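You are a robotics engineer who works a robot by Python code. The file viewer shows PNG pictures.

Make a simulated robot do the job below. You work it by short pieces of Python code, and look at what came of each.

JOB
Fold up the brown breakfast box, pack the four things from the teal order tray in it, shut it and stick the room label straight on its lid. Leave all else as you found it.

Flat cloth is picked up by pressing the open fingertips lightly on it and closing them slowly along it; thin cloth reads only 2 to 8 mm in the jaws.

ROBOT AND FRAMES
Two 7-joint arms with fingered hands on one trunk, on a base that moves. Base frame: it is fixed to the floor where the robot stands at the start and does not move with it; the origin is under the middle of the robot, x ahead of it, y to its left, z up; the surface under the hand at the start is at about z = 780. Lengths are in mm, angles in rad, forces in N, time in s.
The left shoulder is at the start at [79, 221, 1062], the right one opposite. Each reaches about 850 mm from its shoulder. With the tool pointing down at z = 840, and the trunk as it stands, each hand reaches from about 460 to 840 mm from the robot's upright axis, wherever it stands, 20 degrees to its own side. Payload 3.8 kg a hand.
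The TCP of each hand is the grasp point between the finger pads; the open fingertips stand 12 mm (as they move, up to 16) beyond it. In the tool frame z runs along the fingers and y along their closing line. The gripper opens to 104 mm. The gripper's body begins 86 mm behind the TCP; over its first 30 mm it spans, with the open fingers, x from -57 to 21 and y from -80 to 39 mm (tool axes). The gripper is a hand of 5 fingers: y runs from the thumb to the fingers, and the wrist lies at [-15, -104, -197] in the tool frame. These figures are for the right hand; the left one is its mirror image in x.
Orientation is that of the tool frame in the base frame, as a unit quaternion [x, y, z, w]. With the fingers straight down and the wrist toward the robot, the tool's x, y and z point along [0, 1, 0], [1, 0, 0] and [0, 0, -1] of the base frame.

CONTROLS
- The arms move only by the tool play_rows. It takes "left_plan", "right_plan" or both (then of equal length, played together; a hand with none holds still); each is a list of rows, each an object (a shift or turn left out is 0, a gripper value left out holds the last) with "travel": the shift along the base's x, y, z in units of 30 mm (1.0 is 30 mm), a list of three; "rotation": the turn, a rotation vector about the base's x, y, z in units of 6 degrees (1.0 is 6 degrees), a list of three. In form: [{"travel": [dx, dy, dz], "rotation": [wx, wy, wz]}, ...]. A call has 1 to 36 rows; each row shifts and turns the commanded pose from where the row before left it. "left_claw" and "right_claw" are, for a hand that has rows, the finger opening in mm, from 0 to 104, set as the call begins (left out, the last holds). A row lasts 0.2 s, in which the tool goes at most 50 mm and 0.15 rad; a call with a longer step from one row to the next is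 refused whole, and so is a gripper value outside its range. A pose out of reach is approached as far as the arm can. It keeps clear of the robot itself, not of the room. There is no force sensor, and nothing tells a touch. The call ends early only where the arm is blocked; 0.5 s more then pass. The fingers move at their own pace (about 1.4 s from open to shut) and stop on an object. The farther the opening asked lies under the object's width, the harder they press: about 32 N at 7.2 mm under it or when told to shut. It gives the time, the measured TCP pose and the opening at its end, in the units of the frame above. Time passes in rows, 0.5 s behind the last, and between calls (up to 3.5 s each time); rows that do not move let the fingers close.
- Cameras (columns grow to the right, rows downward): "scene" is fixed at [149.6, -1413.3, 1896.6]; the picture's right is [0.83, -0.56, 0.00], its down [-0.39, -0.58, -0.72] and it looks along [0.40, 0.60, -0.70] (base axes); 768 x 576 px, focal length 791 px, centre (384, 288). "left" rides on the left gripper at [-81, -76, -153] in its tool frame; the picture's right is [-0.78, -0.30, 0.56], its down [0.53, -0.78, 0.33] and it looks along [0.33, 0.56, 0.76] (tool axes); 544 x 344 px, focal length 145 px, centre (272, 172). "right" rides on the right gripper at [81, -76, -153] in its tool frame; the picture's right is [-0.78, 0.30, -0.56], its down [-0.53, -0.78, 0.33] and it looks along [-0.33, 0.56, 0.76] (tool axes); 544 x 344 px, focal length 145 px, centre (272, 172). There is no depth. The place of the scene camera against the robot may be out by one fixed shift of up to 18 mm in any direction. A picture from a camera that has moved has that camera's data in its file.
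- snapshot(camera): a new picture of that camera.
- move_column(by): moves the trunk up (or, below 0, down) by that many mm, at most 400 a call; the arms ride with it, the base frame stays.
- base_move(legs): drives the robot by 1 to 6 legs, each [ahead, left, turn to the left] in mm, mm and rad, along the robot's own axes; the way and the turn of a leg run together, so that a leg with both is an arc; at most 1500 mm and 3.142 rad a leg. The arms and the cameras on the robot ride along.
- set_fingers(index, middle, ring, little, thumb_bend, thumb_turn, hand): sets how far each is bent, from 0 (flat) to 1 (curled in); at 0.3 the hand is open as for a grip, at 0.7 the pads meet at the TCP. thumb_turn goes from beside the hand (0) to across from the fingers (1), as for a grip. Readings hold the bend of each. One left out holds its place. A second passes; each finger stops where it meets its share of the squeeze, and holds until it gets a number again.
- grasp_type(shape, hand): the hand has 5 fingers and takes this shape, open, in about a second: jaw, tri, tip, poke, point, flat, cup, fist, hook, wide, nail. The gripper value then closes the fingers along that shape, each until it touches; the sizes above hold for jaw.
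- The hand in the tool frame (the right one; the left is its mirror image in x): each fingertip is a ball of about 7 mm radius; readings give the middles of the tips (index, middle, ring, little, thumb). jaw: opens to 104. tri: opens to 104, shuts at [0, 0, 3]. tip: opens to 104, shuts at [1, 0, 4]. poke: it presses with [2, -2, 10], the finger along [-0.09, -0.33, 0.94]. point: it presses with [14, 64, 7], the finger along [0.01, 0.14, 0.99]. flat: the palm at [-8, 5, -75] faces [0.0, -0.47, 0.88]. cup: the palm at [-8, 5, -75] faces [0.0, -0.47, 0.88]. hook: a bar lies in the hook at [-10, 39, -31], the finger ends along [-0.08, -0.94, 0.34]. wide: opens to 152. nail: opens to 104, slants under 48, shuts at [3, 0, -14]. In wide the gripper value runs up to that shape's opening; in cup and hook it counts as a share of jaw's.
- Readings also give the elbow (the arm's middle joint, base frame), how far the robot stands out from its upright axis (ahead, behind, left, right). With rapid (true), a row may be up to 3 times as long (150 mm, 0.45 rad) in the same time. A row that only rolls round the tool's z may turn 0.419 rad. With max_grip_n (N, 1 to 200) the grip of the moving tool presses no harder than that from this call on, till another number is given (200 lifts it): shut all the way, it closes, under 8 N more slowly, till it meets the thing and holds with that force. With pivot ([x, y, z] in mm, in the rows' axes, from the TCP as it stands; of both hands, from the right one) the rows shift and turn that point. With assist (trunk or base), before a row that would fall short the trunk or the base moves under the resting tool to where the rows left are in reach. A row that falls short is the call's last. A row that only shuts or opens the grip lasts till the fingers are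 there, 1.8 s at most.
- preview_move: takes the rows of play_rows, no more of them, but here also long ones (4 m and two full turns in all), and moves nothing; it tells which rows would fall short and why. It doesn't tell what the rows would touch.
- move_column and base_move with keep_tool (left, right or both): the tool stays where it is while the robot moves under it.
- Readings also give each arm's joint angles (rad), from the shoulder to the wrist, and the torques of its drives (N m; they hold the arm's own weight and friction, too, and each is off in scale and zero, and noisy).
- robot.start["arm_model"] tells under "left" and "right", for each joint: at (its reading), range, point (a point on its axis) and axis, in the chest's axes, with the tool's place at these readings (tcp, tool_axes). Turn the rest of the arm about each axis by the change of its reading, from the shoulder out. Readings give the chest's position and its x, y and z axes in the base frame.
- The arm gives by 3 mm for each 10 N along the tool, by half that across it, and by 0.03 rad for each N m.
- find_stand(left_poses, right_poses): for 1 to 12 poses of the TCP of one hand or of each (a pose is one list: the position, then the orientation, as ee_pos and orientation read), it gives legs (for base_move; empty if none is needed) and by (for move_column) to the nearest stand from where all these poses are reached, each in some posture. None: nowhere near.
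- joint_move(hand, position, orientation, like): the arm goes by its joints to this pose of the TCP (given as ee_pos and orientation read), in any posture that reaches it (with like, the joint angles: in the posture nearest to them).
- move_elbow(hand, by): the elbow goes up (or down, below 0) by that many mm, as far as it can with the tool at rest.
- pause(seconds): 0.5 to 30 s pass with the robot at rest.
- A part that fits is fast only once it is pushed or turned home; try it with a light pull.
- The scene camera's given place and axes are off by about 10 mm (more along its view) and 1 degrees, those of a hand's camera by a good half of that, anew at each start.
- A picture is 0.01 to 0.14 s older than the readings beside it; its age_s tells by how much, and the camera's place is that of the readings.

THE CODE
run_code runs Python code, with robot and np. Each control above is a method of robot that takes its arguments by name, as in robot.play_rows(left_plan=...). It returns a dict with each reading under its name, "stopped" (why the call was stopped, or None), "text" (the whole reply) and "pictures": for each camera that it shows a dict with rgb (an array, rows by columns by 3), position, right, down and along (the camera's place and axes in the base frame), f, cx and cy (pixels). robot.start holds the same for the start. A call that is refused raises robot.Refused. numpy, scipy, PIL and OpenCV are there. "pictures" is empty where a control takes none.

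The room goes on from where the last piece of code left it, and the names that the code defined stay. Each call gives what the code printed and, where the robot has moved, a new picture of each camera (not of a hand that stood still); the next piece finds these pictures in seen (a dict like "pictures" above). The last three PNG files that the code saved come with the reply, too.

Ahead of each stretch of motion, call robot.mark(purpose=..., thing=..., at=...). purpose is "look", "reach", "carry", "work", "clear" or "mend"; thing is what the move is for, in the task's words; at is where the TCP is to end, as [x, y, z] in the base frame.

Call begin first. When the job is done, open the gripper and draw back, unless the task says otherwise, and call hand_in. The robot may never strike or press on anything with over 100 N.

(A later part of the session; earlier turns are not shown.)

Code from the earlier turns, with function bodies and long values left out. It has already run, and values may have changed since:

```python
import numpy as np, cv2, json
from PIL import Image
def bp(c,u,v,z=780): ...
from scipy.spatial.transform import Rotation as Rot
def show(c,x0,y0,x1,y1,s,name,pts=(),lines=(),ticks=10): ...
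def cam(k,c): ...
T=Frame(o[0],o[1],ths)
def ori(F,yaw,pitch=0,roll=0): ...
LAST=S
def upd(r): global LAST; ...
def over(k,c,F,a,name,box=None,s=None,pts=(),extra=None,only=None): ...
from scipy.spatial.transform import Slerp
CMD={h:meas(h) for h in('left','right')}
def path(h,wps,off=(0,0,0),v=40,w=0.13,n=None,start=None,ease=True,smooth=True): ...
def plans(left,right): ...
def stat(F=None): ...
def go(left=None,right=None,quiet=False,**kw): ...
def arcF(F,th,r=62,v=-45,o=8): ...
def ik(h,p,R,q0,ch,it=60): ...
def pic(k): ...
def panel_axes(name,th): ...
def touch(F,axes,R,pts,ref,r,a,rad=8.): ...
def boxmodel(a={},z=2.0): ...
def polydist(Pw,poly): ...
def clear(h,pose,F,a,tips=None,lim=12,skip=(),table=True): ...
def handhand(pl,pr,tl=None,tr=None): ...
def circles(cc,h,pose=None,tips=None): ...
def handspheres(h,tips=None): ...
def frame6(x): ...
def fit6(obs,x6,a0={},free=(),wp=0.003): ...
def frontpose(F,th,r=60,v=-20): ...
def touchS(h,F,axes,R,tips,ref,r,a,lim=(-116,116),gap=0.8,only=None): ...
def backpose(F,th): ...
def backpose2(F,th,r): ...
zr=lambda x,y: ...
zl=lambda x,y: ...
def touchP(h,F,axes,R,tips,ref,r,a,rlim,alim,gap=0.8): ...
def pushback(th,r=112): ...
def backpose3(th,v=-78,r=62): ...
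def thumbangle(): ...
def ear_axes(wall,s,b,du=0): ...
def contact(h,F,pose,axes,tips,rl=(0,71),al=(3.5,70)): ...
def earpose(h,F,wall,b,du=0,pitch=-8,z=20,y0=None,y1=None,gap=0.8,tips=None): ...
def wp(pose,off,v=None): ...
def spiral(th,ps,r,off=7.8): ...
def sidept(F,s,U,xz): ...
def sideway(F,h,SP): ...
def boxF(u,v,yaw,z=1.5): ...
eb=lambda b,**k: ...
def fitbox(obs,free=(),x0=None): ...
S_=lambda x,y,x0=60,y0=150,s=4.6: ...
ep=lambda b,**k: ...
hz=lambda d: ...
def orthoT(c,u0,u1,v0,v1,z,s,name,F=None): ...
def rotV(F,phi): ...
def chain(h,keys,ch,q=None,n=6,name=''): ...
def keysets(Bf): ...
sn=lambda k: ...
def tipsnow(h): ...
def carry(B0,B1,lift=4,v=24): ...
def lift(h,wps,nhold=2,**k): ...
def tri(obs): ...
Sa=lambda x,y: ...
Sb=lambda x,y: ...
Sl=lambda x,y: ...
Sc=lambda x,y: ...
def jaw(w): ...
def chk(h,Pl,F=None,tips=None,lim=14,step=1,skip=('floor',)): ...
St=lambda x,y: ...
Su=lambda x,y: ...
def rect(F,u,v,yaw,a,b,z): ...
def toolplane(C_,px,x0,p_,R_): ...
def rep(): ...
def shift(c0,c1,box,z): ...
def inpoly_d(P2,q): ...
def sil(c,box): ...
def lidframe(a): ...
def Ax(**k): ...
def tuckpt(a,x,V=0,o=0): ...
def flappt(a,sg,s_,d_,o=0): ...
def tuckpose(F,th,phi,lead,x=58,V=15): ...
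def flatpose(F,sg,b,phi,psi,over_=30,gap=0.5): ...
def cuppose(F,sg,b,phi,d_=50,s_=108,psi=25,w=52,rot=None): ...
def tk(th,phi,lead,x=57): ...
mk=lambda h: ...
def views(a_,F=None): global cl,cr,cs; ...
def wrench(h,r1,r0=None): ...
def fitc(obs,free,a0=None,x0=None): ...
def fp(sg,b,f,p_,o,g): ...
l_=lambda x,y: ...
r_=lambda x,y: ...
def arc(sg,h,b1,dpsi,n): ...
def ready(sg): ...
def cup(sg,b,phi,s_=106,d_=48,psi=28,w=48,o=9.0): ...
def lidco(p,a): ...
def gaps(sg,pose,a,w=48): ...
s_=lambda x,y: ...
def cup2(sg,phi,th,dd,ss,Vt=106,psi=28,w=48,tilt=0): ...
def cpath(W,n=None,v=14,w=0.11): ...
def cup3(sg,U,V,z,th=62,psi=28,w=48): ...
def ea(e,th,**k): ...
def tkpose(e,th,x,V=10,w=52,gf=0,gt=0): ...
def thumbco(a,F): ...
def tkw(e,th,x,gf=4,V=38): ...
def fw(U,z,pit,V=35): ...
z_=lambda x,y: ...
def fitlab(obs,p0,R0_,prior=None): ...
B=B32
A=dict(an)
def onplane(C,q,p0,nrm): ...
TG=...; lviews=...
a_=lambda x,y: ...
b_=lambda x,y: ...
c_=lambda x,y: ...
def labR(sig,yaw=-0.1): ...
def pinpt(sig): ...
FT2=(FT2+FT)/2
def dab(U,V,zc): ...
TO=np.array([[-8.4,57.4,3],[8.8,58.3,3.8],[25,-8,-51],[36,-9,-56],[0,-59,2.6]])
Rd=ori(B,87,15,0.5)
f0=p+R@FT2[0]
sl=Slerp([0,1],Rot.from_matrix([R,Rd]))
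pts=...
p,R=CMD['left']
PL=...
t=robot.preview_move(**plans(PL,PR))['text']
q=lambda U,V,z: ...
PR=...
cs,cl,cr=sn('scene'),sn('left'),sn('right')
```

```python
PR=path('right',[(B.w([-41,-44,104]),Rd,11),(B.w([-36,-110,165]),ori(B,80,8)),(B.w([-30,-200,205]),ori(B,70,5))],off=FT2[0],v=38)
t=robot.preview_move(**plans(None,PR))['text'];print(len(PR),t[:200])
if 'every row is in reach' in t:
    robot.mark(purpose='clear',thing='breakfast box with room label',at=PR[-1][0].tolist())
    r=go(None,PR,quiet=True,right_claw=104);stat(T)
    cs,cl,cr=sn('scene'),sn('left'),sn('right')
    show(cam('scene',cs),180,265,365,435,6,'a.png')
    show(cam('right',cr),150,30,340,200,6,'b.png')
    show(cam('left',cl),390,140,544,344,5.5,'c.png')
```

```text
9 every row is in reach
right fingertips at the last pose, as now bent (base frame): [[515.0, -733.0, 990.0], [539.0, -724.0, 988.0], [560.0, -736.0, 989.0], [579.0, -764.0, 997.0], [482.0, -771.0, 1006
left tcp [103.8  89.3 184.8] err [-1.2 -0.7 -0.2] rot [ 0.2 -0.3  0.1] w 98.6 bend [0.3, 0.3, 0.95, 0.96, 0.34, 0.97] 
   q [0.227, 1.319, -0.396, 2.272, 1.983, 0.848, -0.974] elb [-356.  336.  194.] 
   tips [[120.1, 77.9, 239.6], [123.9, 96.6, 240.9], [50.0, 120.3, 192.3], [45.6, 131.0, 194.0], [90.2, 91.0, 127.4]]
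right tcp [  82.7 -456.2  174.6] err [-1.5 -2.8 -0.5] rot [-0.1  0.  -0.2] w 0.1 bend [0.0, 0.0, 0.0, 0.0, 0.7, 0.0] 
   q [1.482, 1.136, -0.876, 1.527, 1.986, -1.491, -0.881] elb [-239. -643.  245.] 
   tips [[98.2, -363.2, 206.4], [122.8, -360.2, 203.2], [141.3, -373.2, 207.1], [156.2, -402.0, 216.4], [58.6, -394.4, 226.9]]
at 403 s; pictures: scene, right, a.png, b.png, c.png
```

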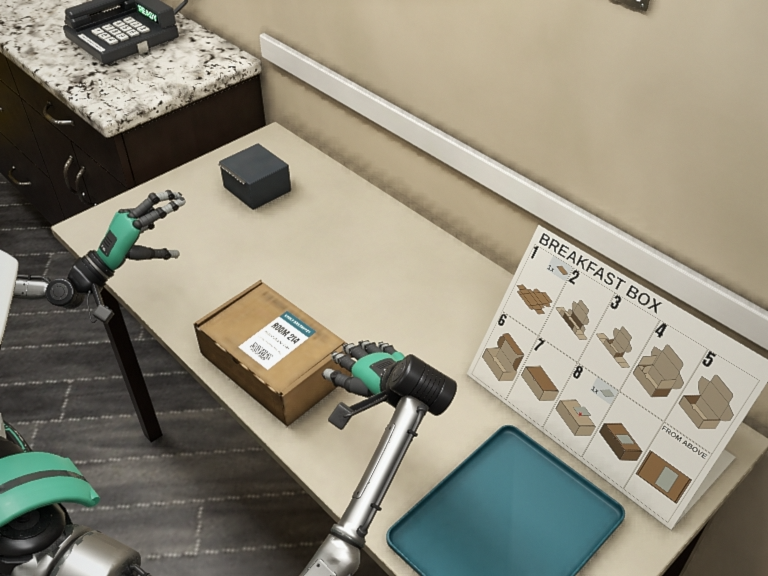

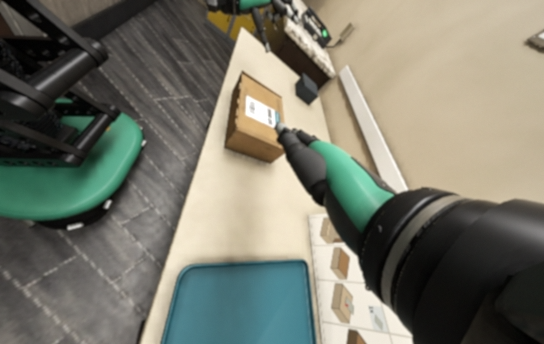

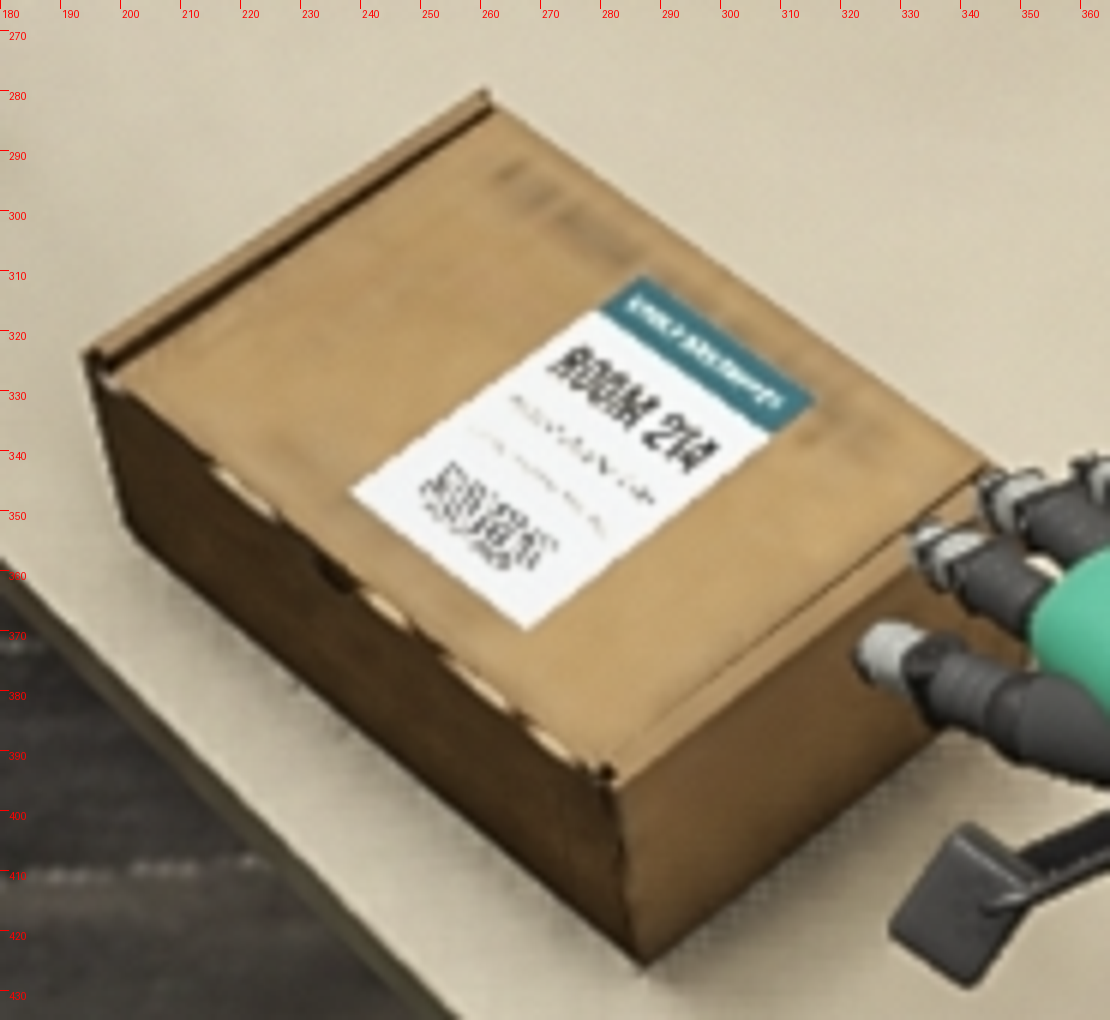

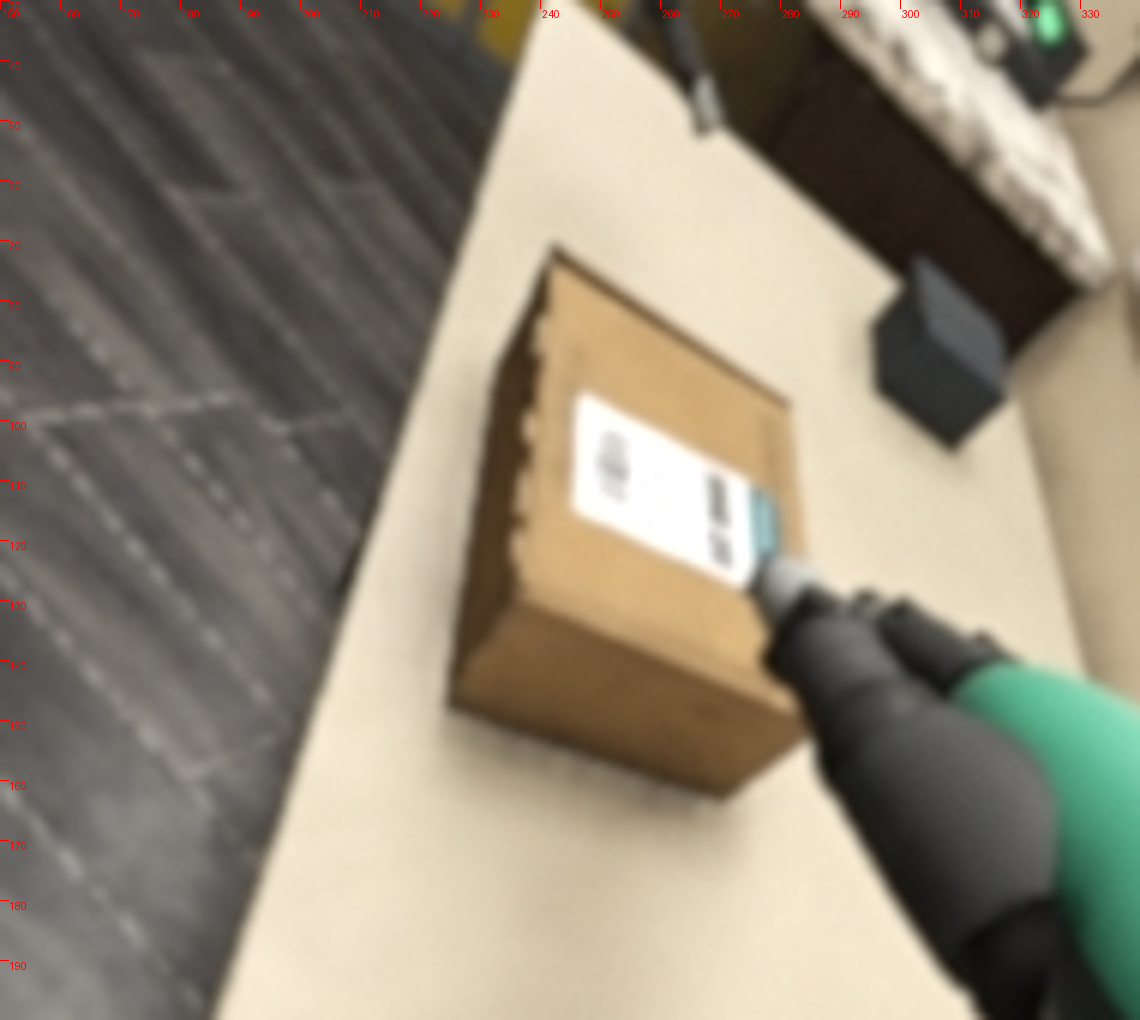

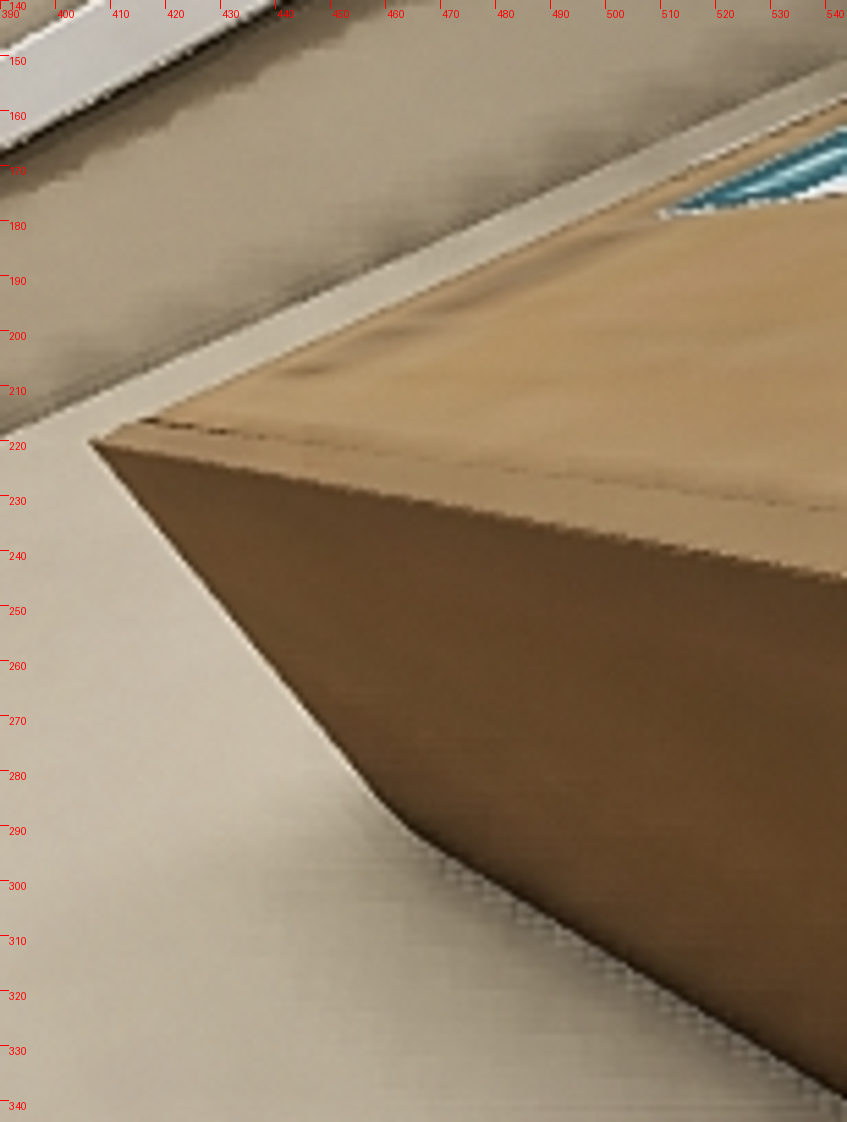

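```python
Cs=cam('scene',cs);c_=lambda x,y:(180+x/6,265+y/6)
Lq=np.array([B.l(bp(Cs,*c_(*q),781.5+z)) for q,z in[((348,490),82.5),((527,632),82.5),((818,402),84.5),((642,274),84.5)]]);print(Lq.round(1),Lq.mean(0).round(1))
for i in range(4):
    d=Lq[(i+1)%4]-Lq[i];print(round(np.linalg.norm(d[:2]),1),round((np.degrees(np.arctan2(d[1],d[0]))+45)%90-45,1))
before=np.asarray(cs['rgb']).astype(float)
r=upd(robot.pause(seconds=6));c2=sn('scene');after=np.asarray(c2['rgb']).astype(float)
import cv2
print(cv2.phaseCorrelate(before[320:385,230:300].mean(2),after[320:385,230:300].mean(2)))
st=np.asarray(robot.start['pictures']['scene']['rgb']).astype(np.uint8)
Image.fromarray(np.hstack([st,after.astype(np.uint8)])).save('a.png')
show(cam('scene',c2),180,265,365,435,6,'b.png')
```

```text
[[-55.9  20.4  82.5]
 [-55.7 -57.8  82.5]
 [ 59.  -55.4  84.5]
 [ 59.   21.4  84.5]] [  1.6 -17.9  83.5]
78.2 0.1
114.7 1.2
76.8 0.1
114.9 0.5
((0.008546976413327911, -0.010789299416678944), 0.9994404709838677)
at 409 s; pictures: scene, a.png, b.png
```

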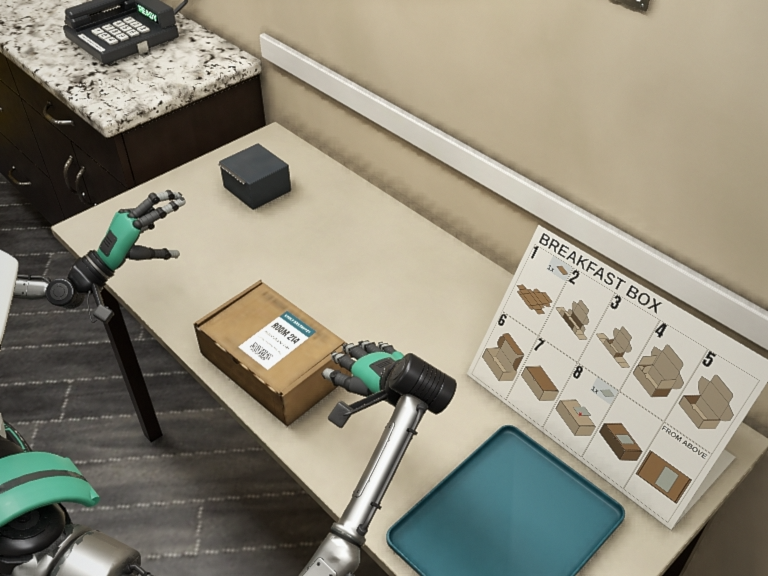

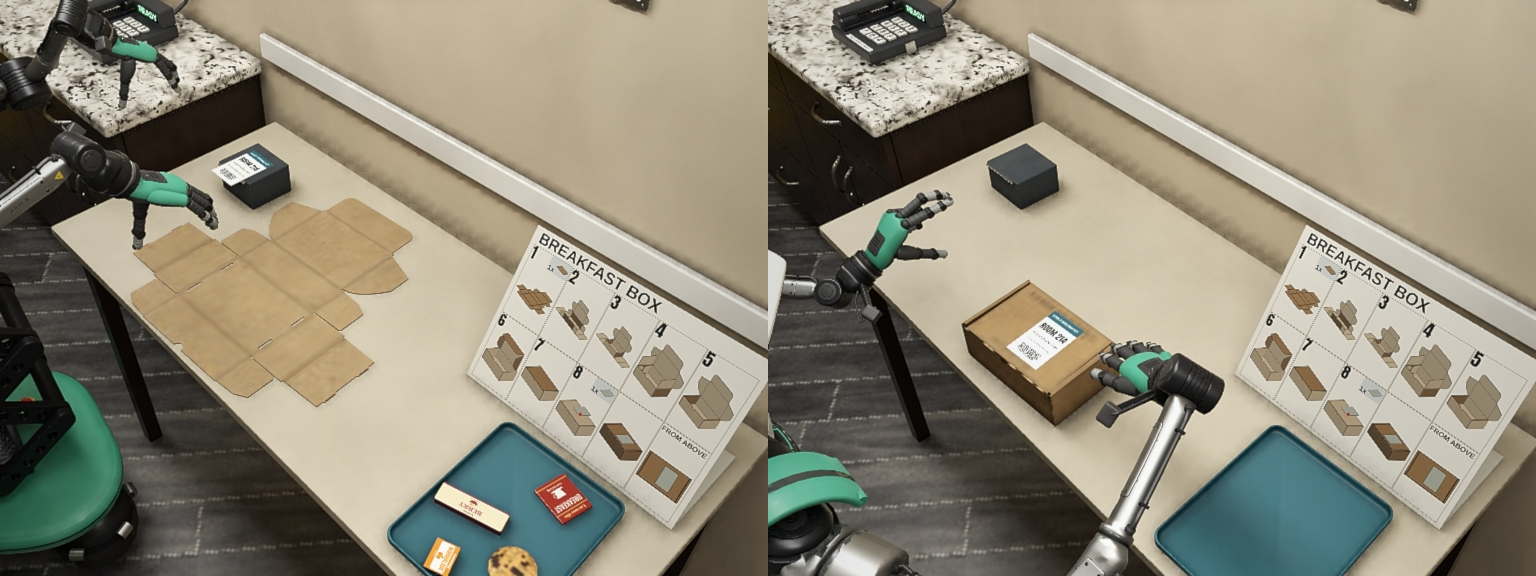

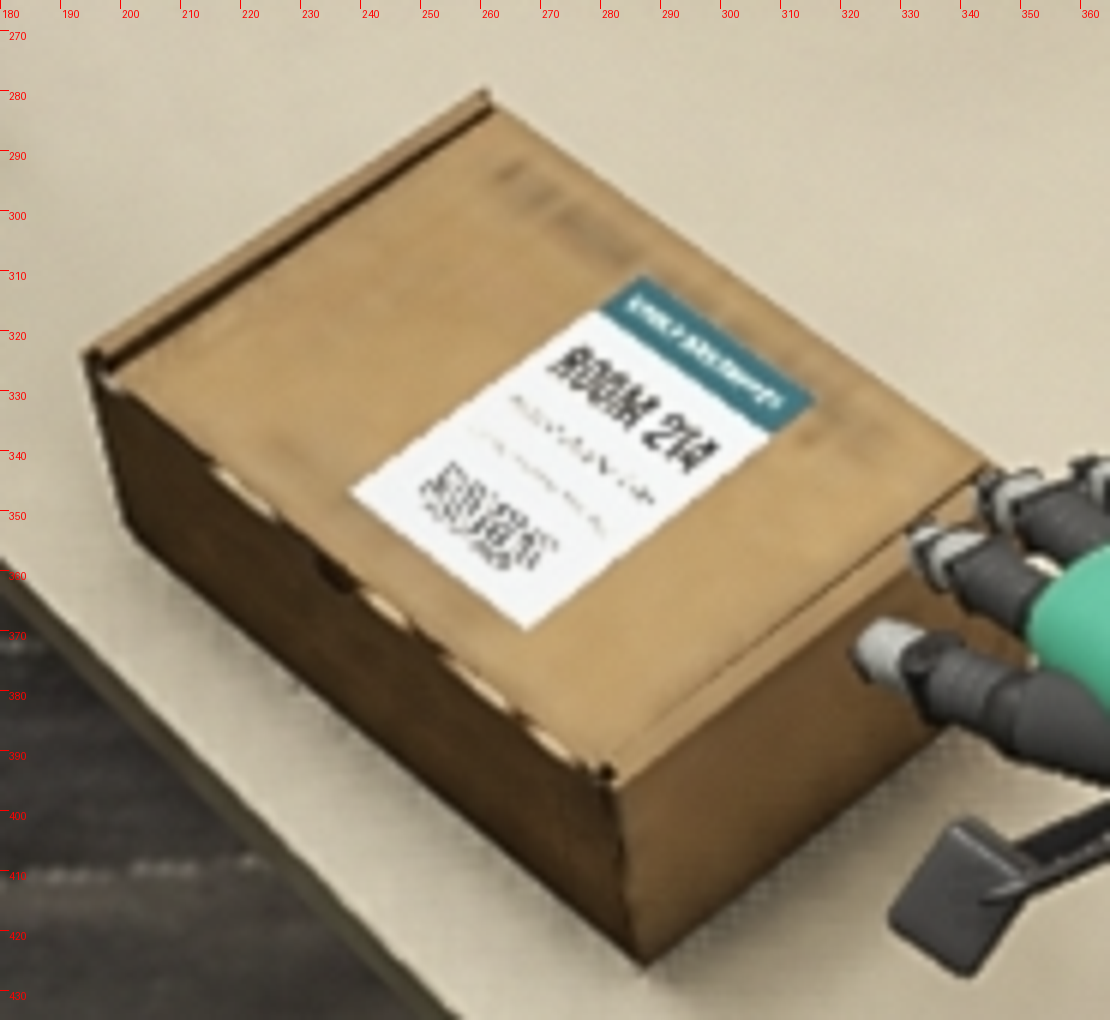

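Request:
hand_in()

```text
Handed in.
```

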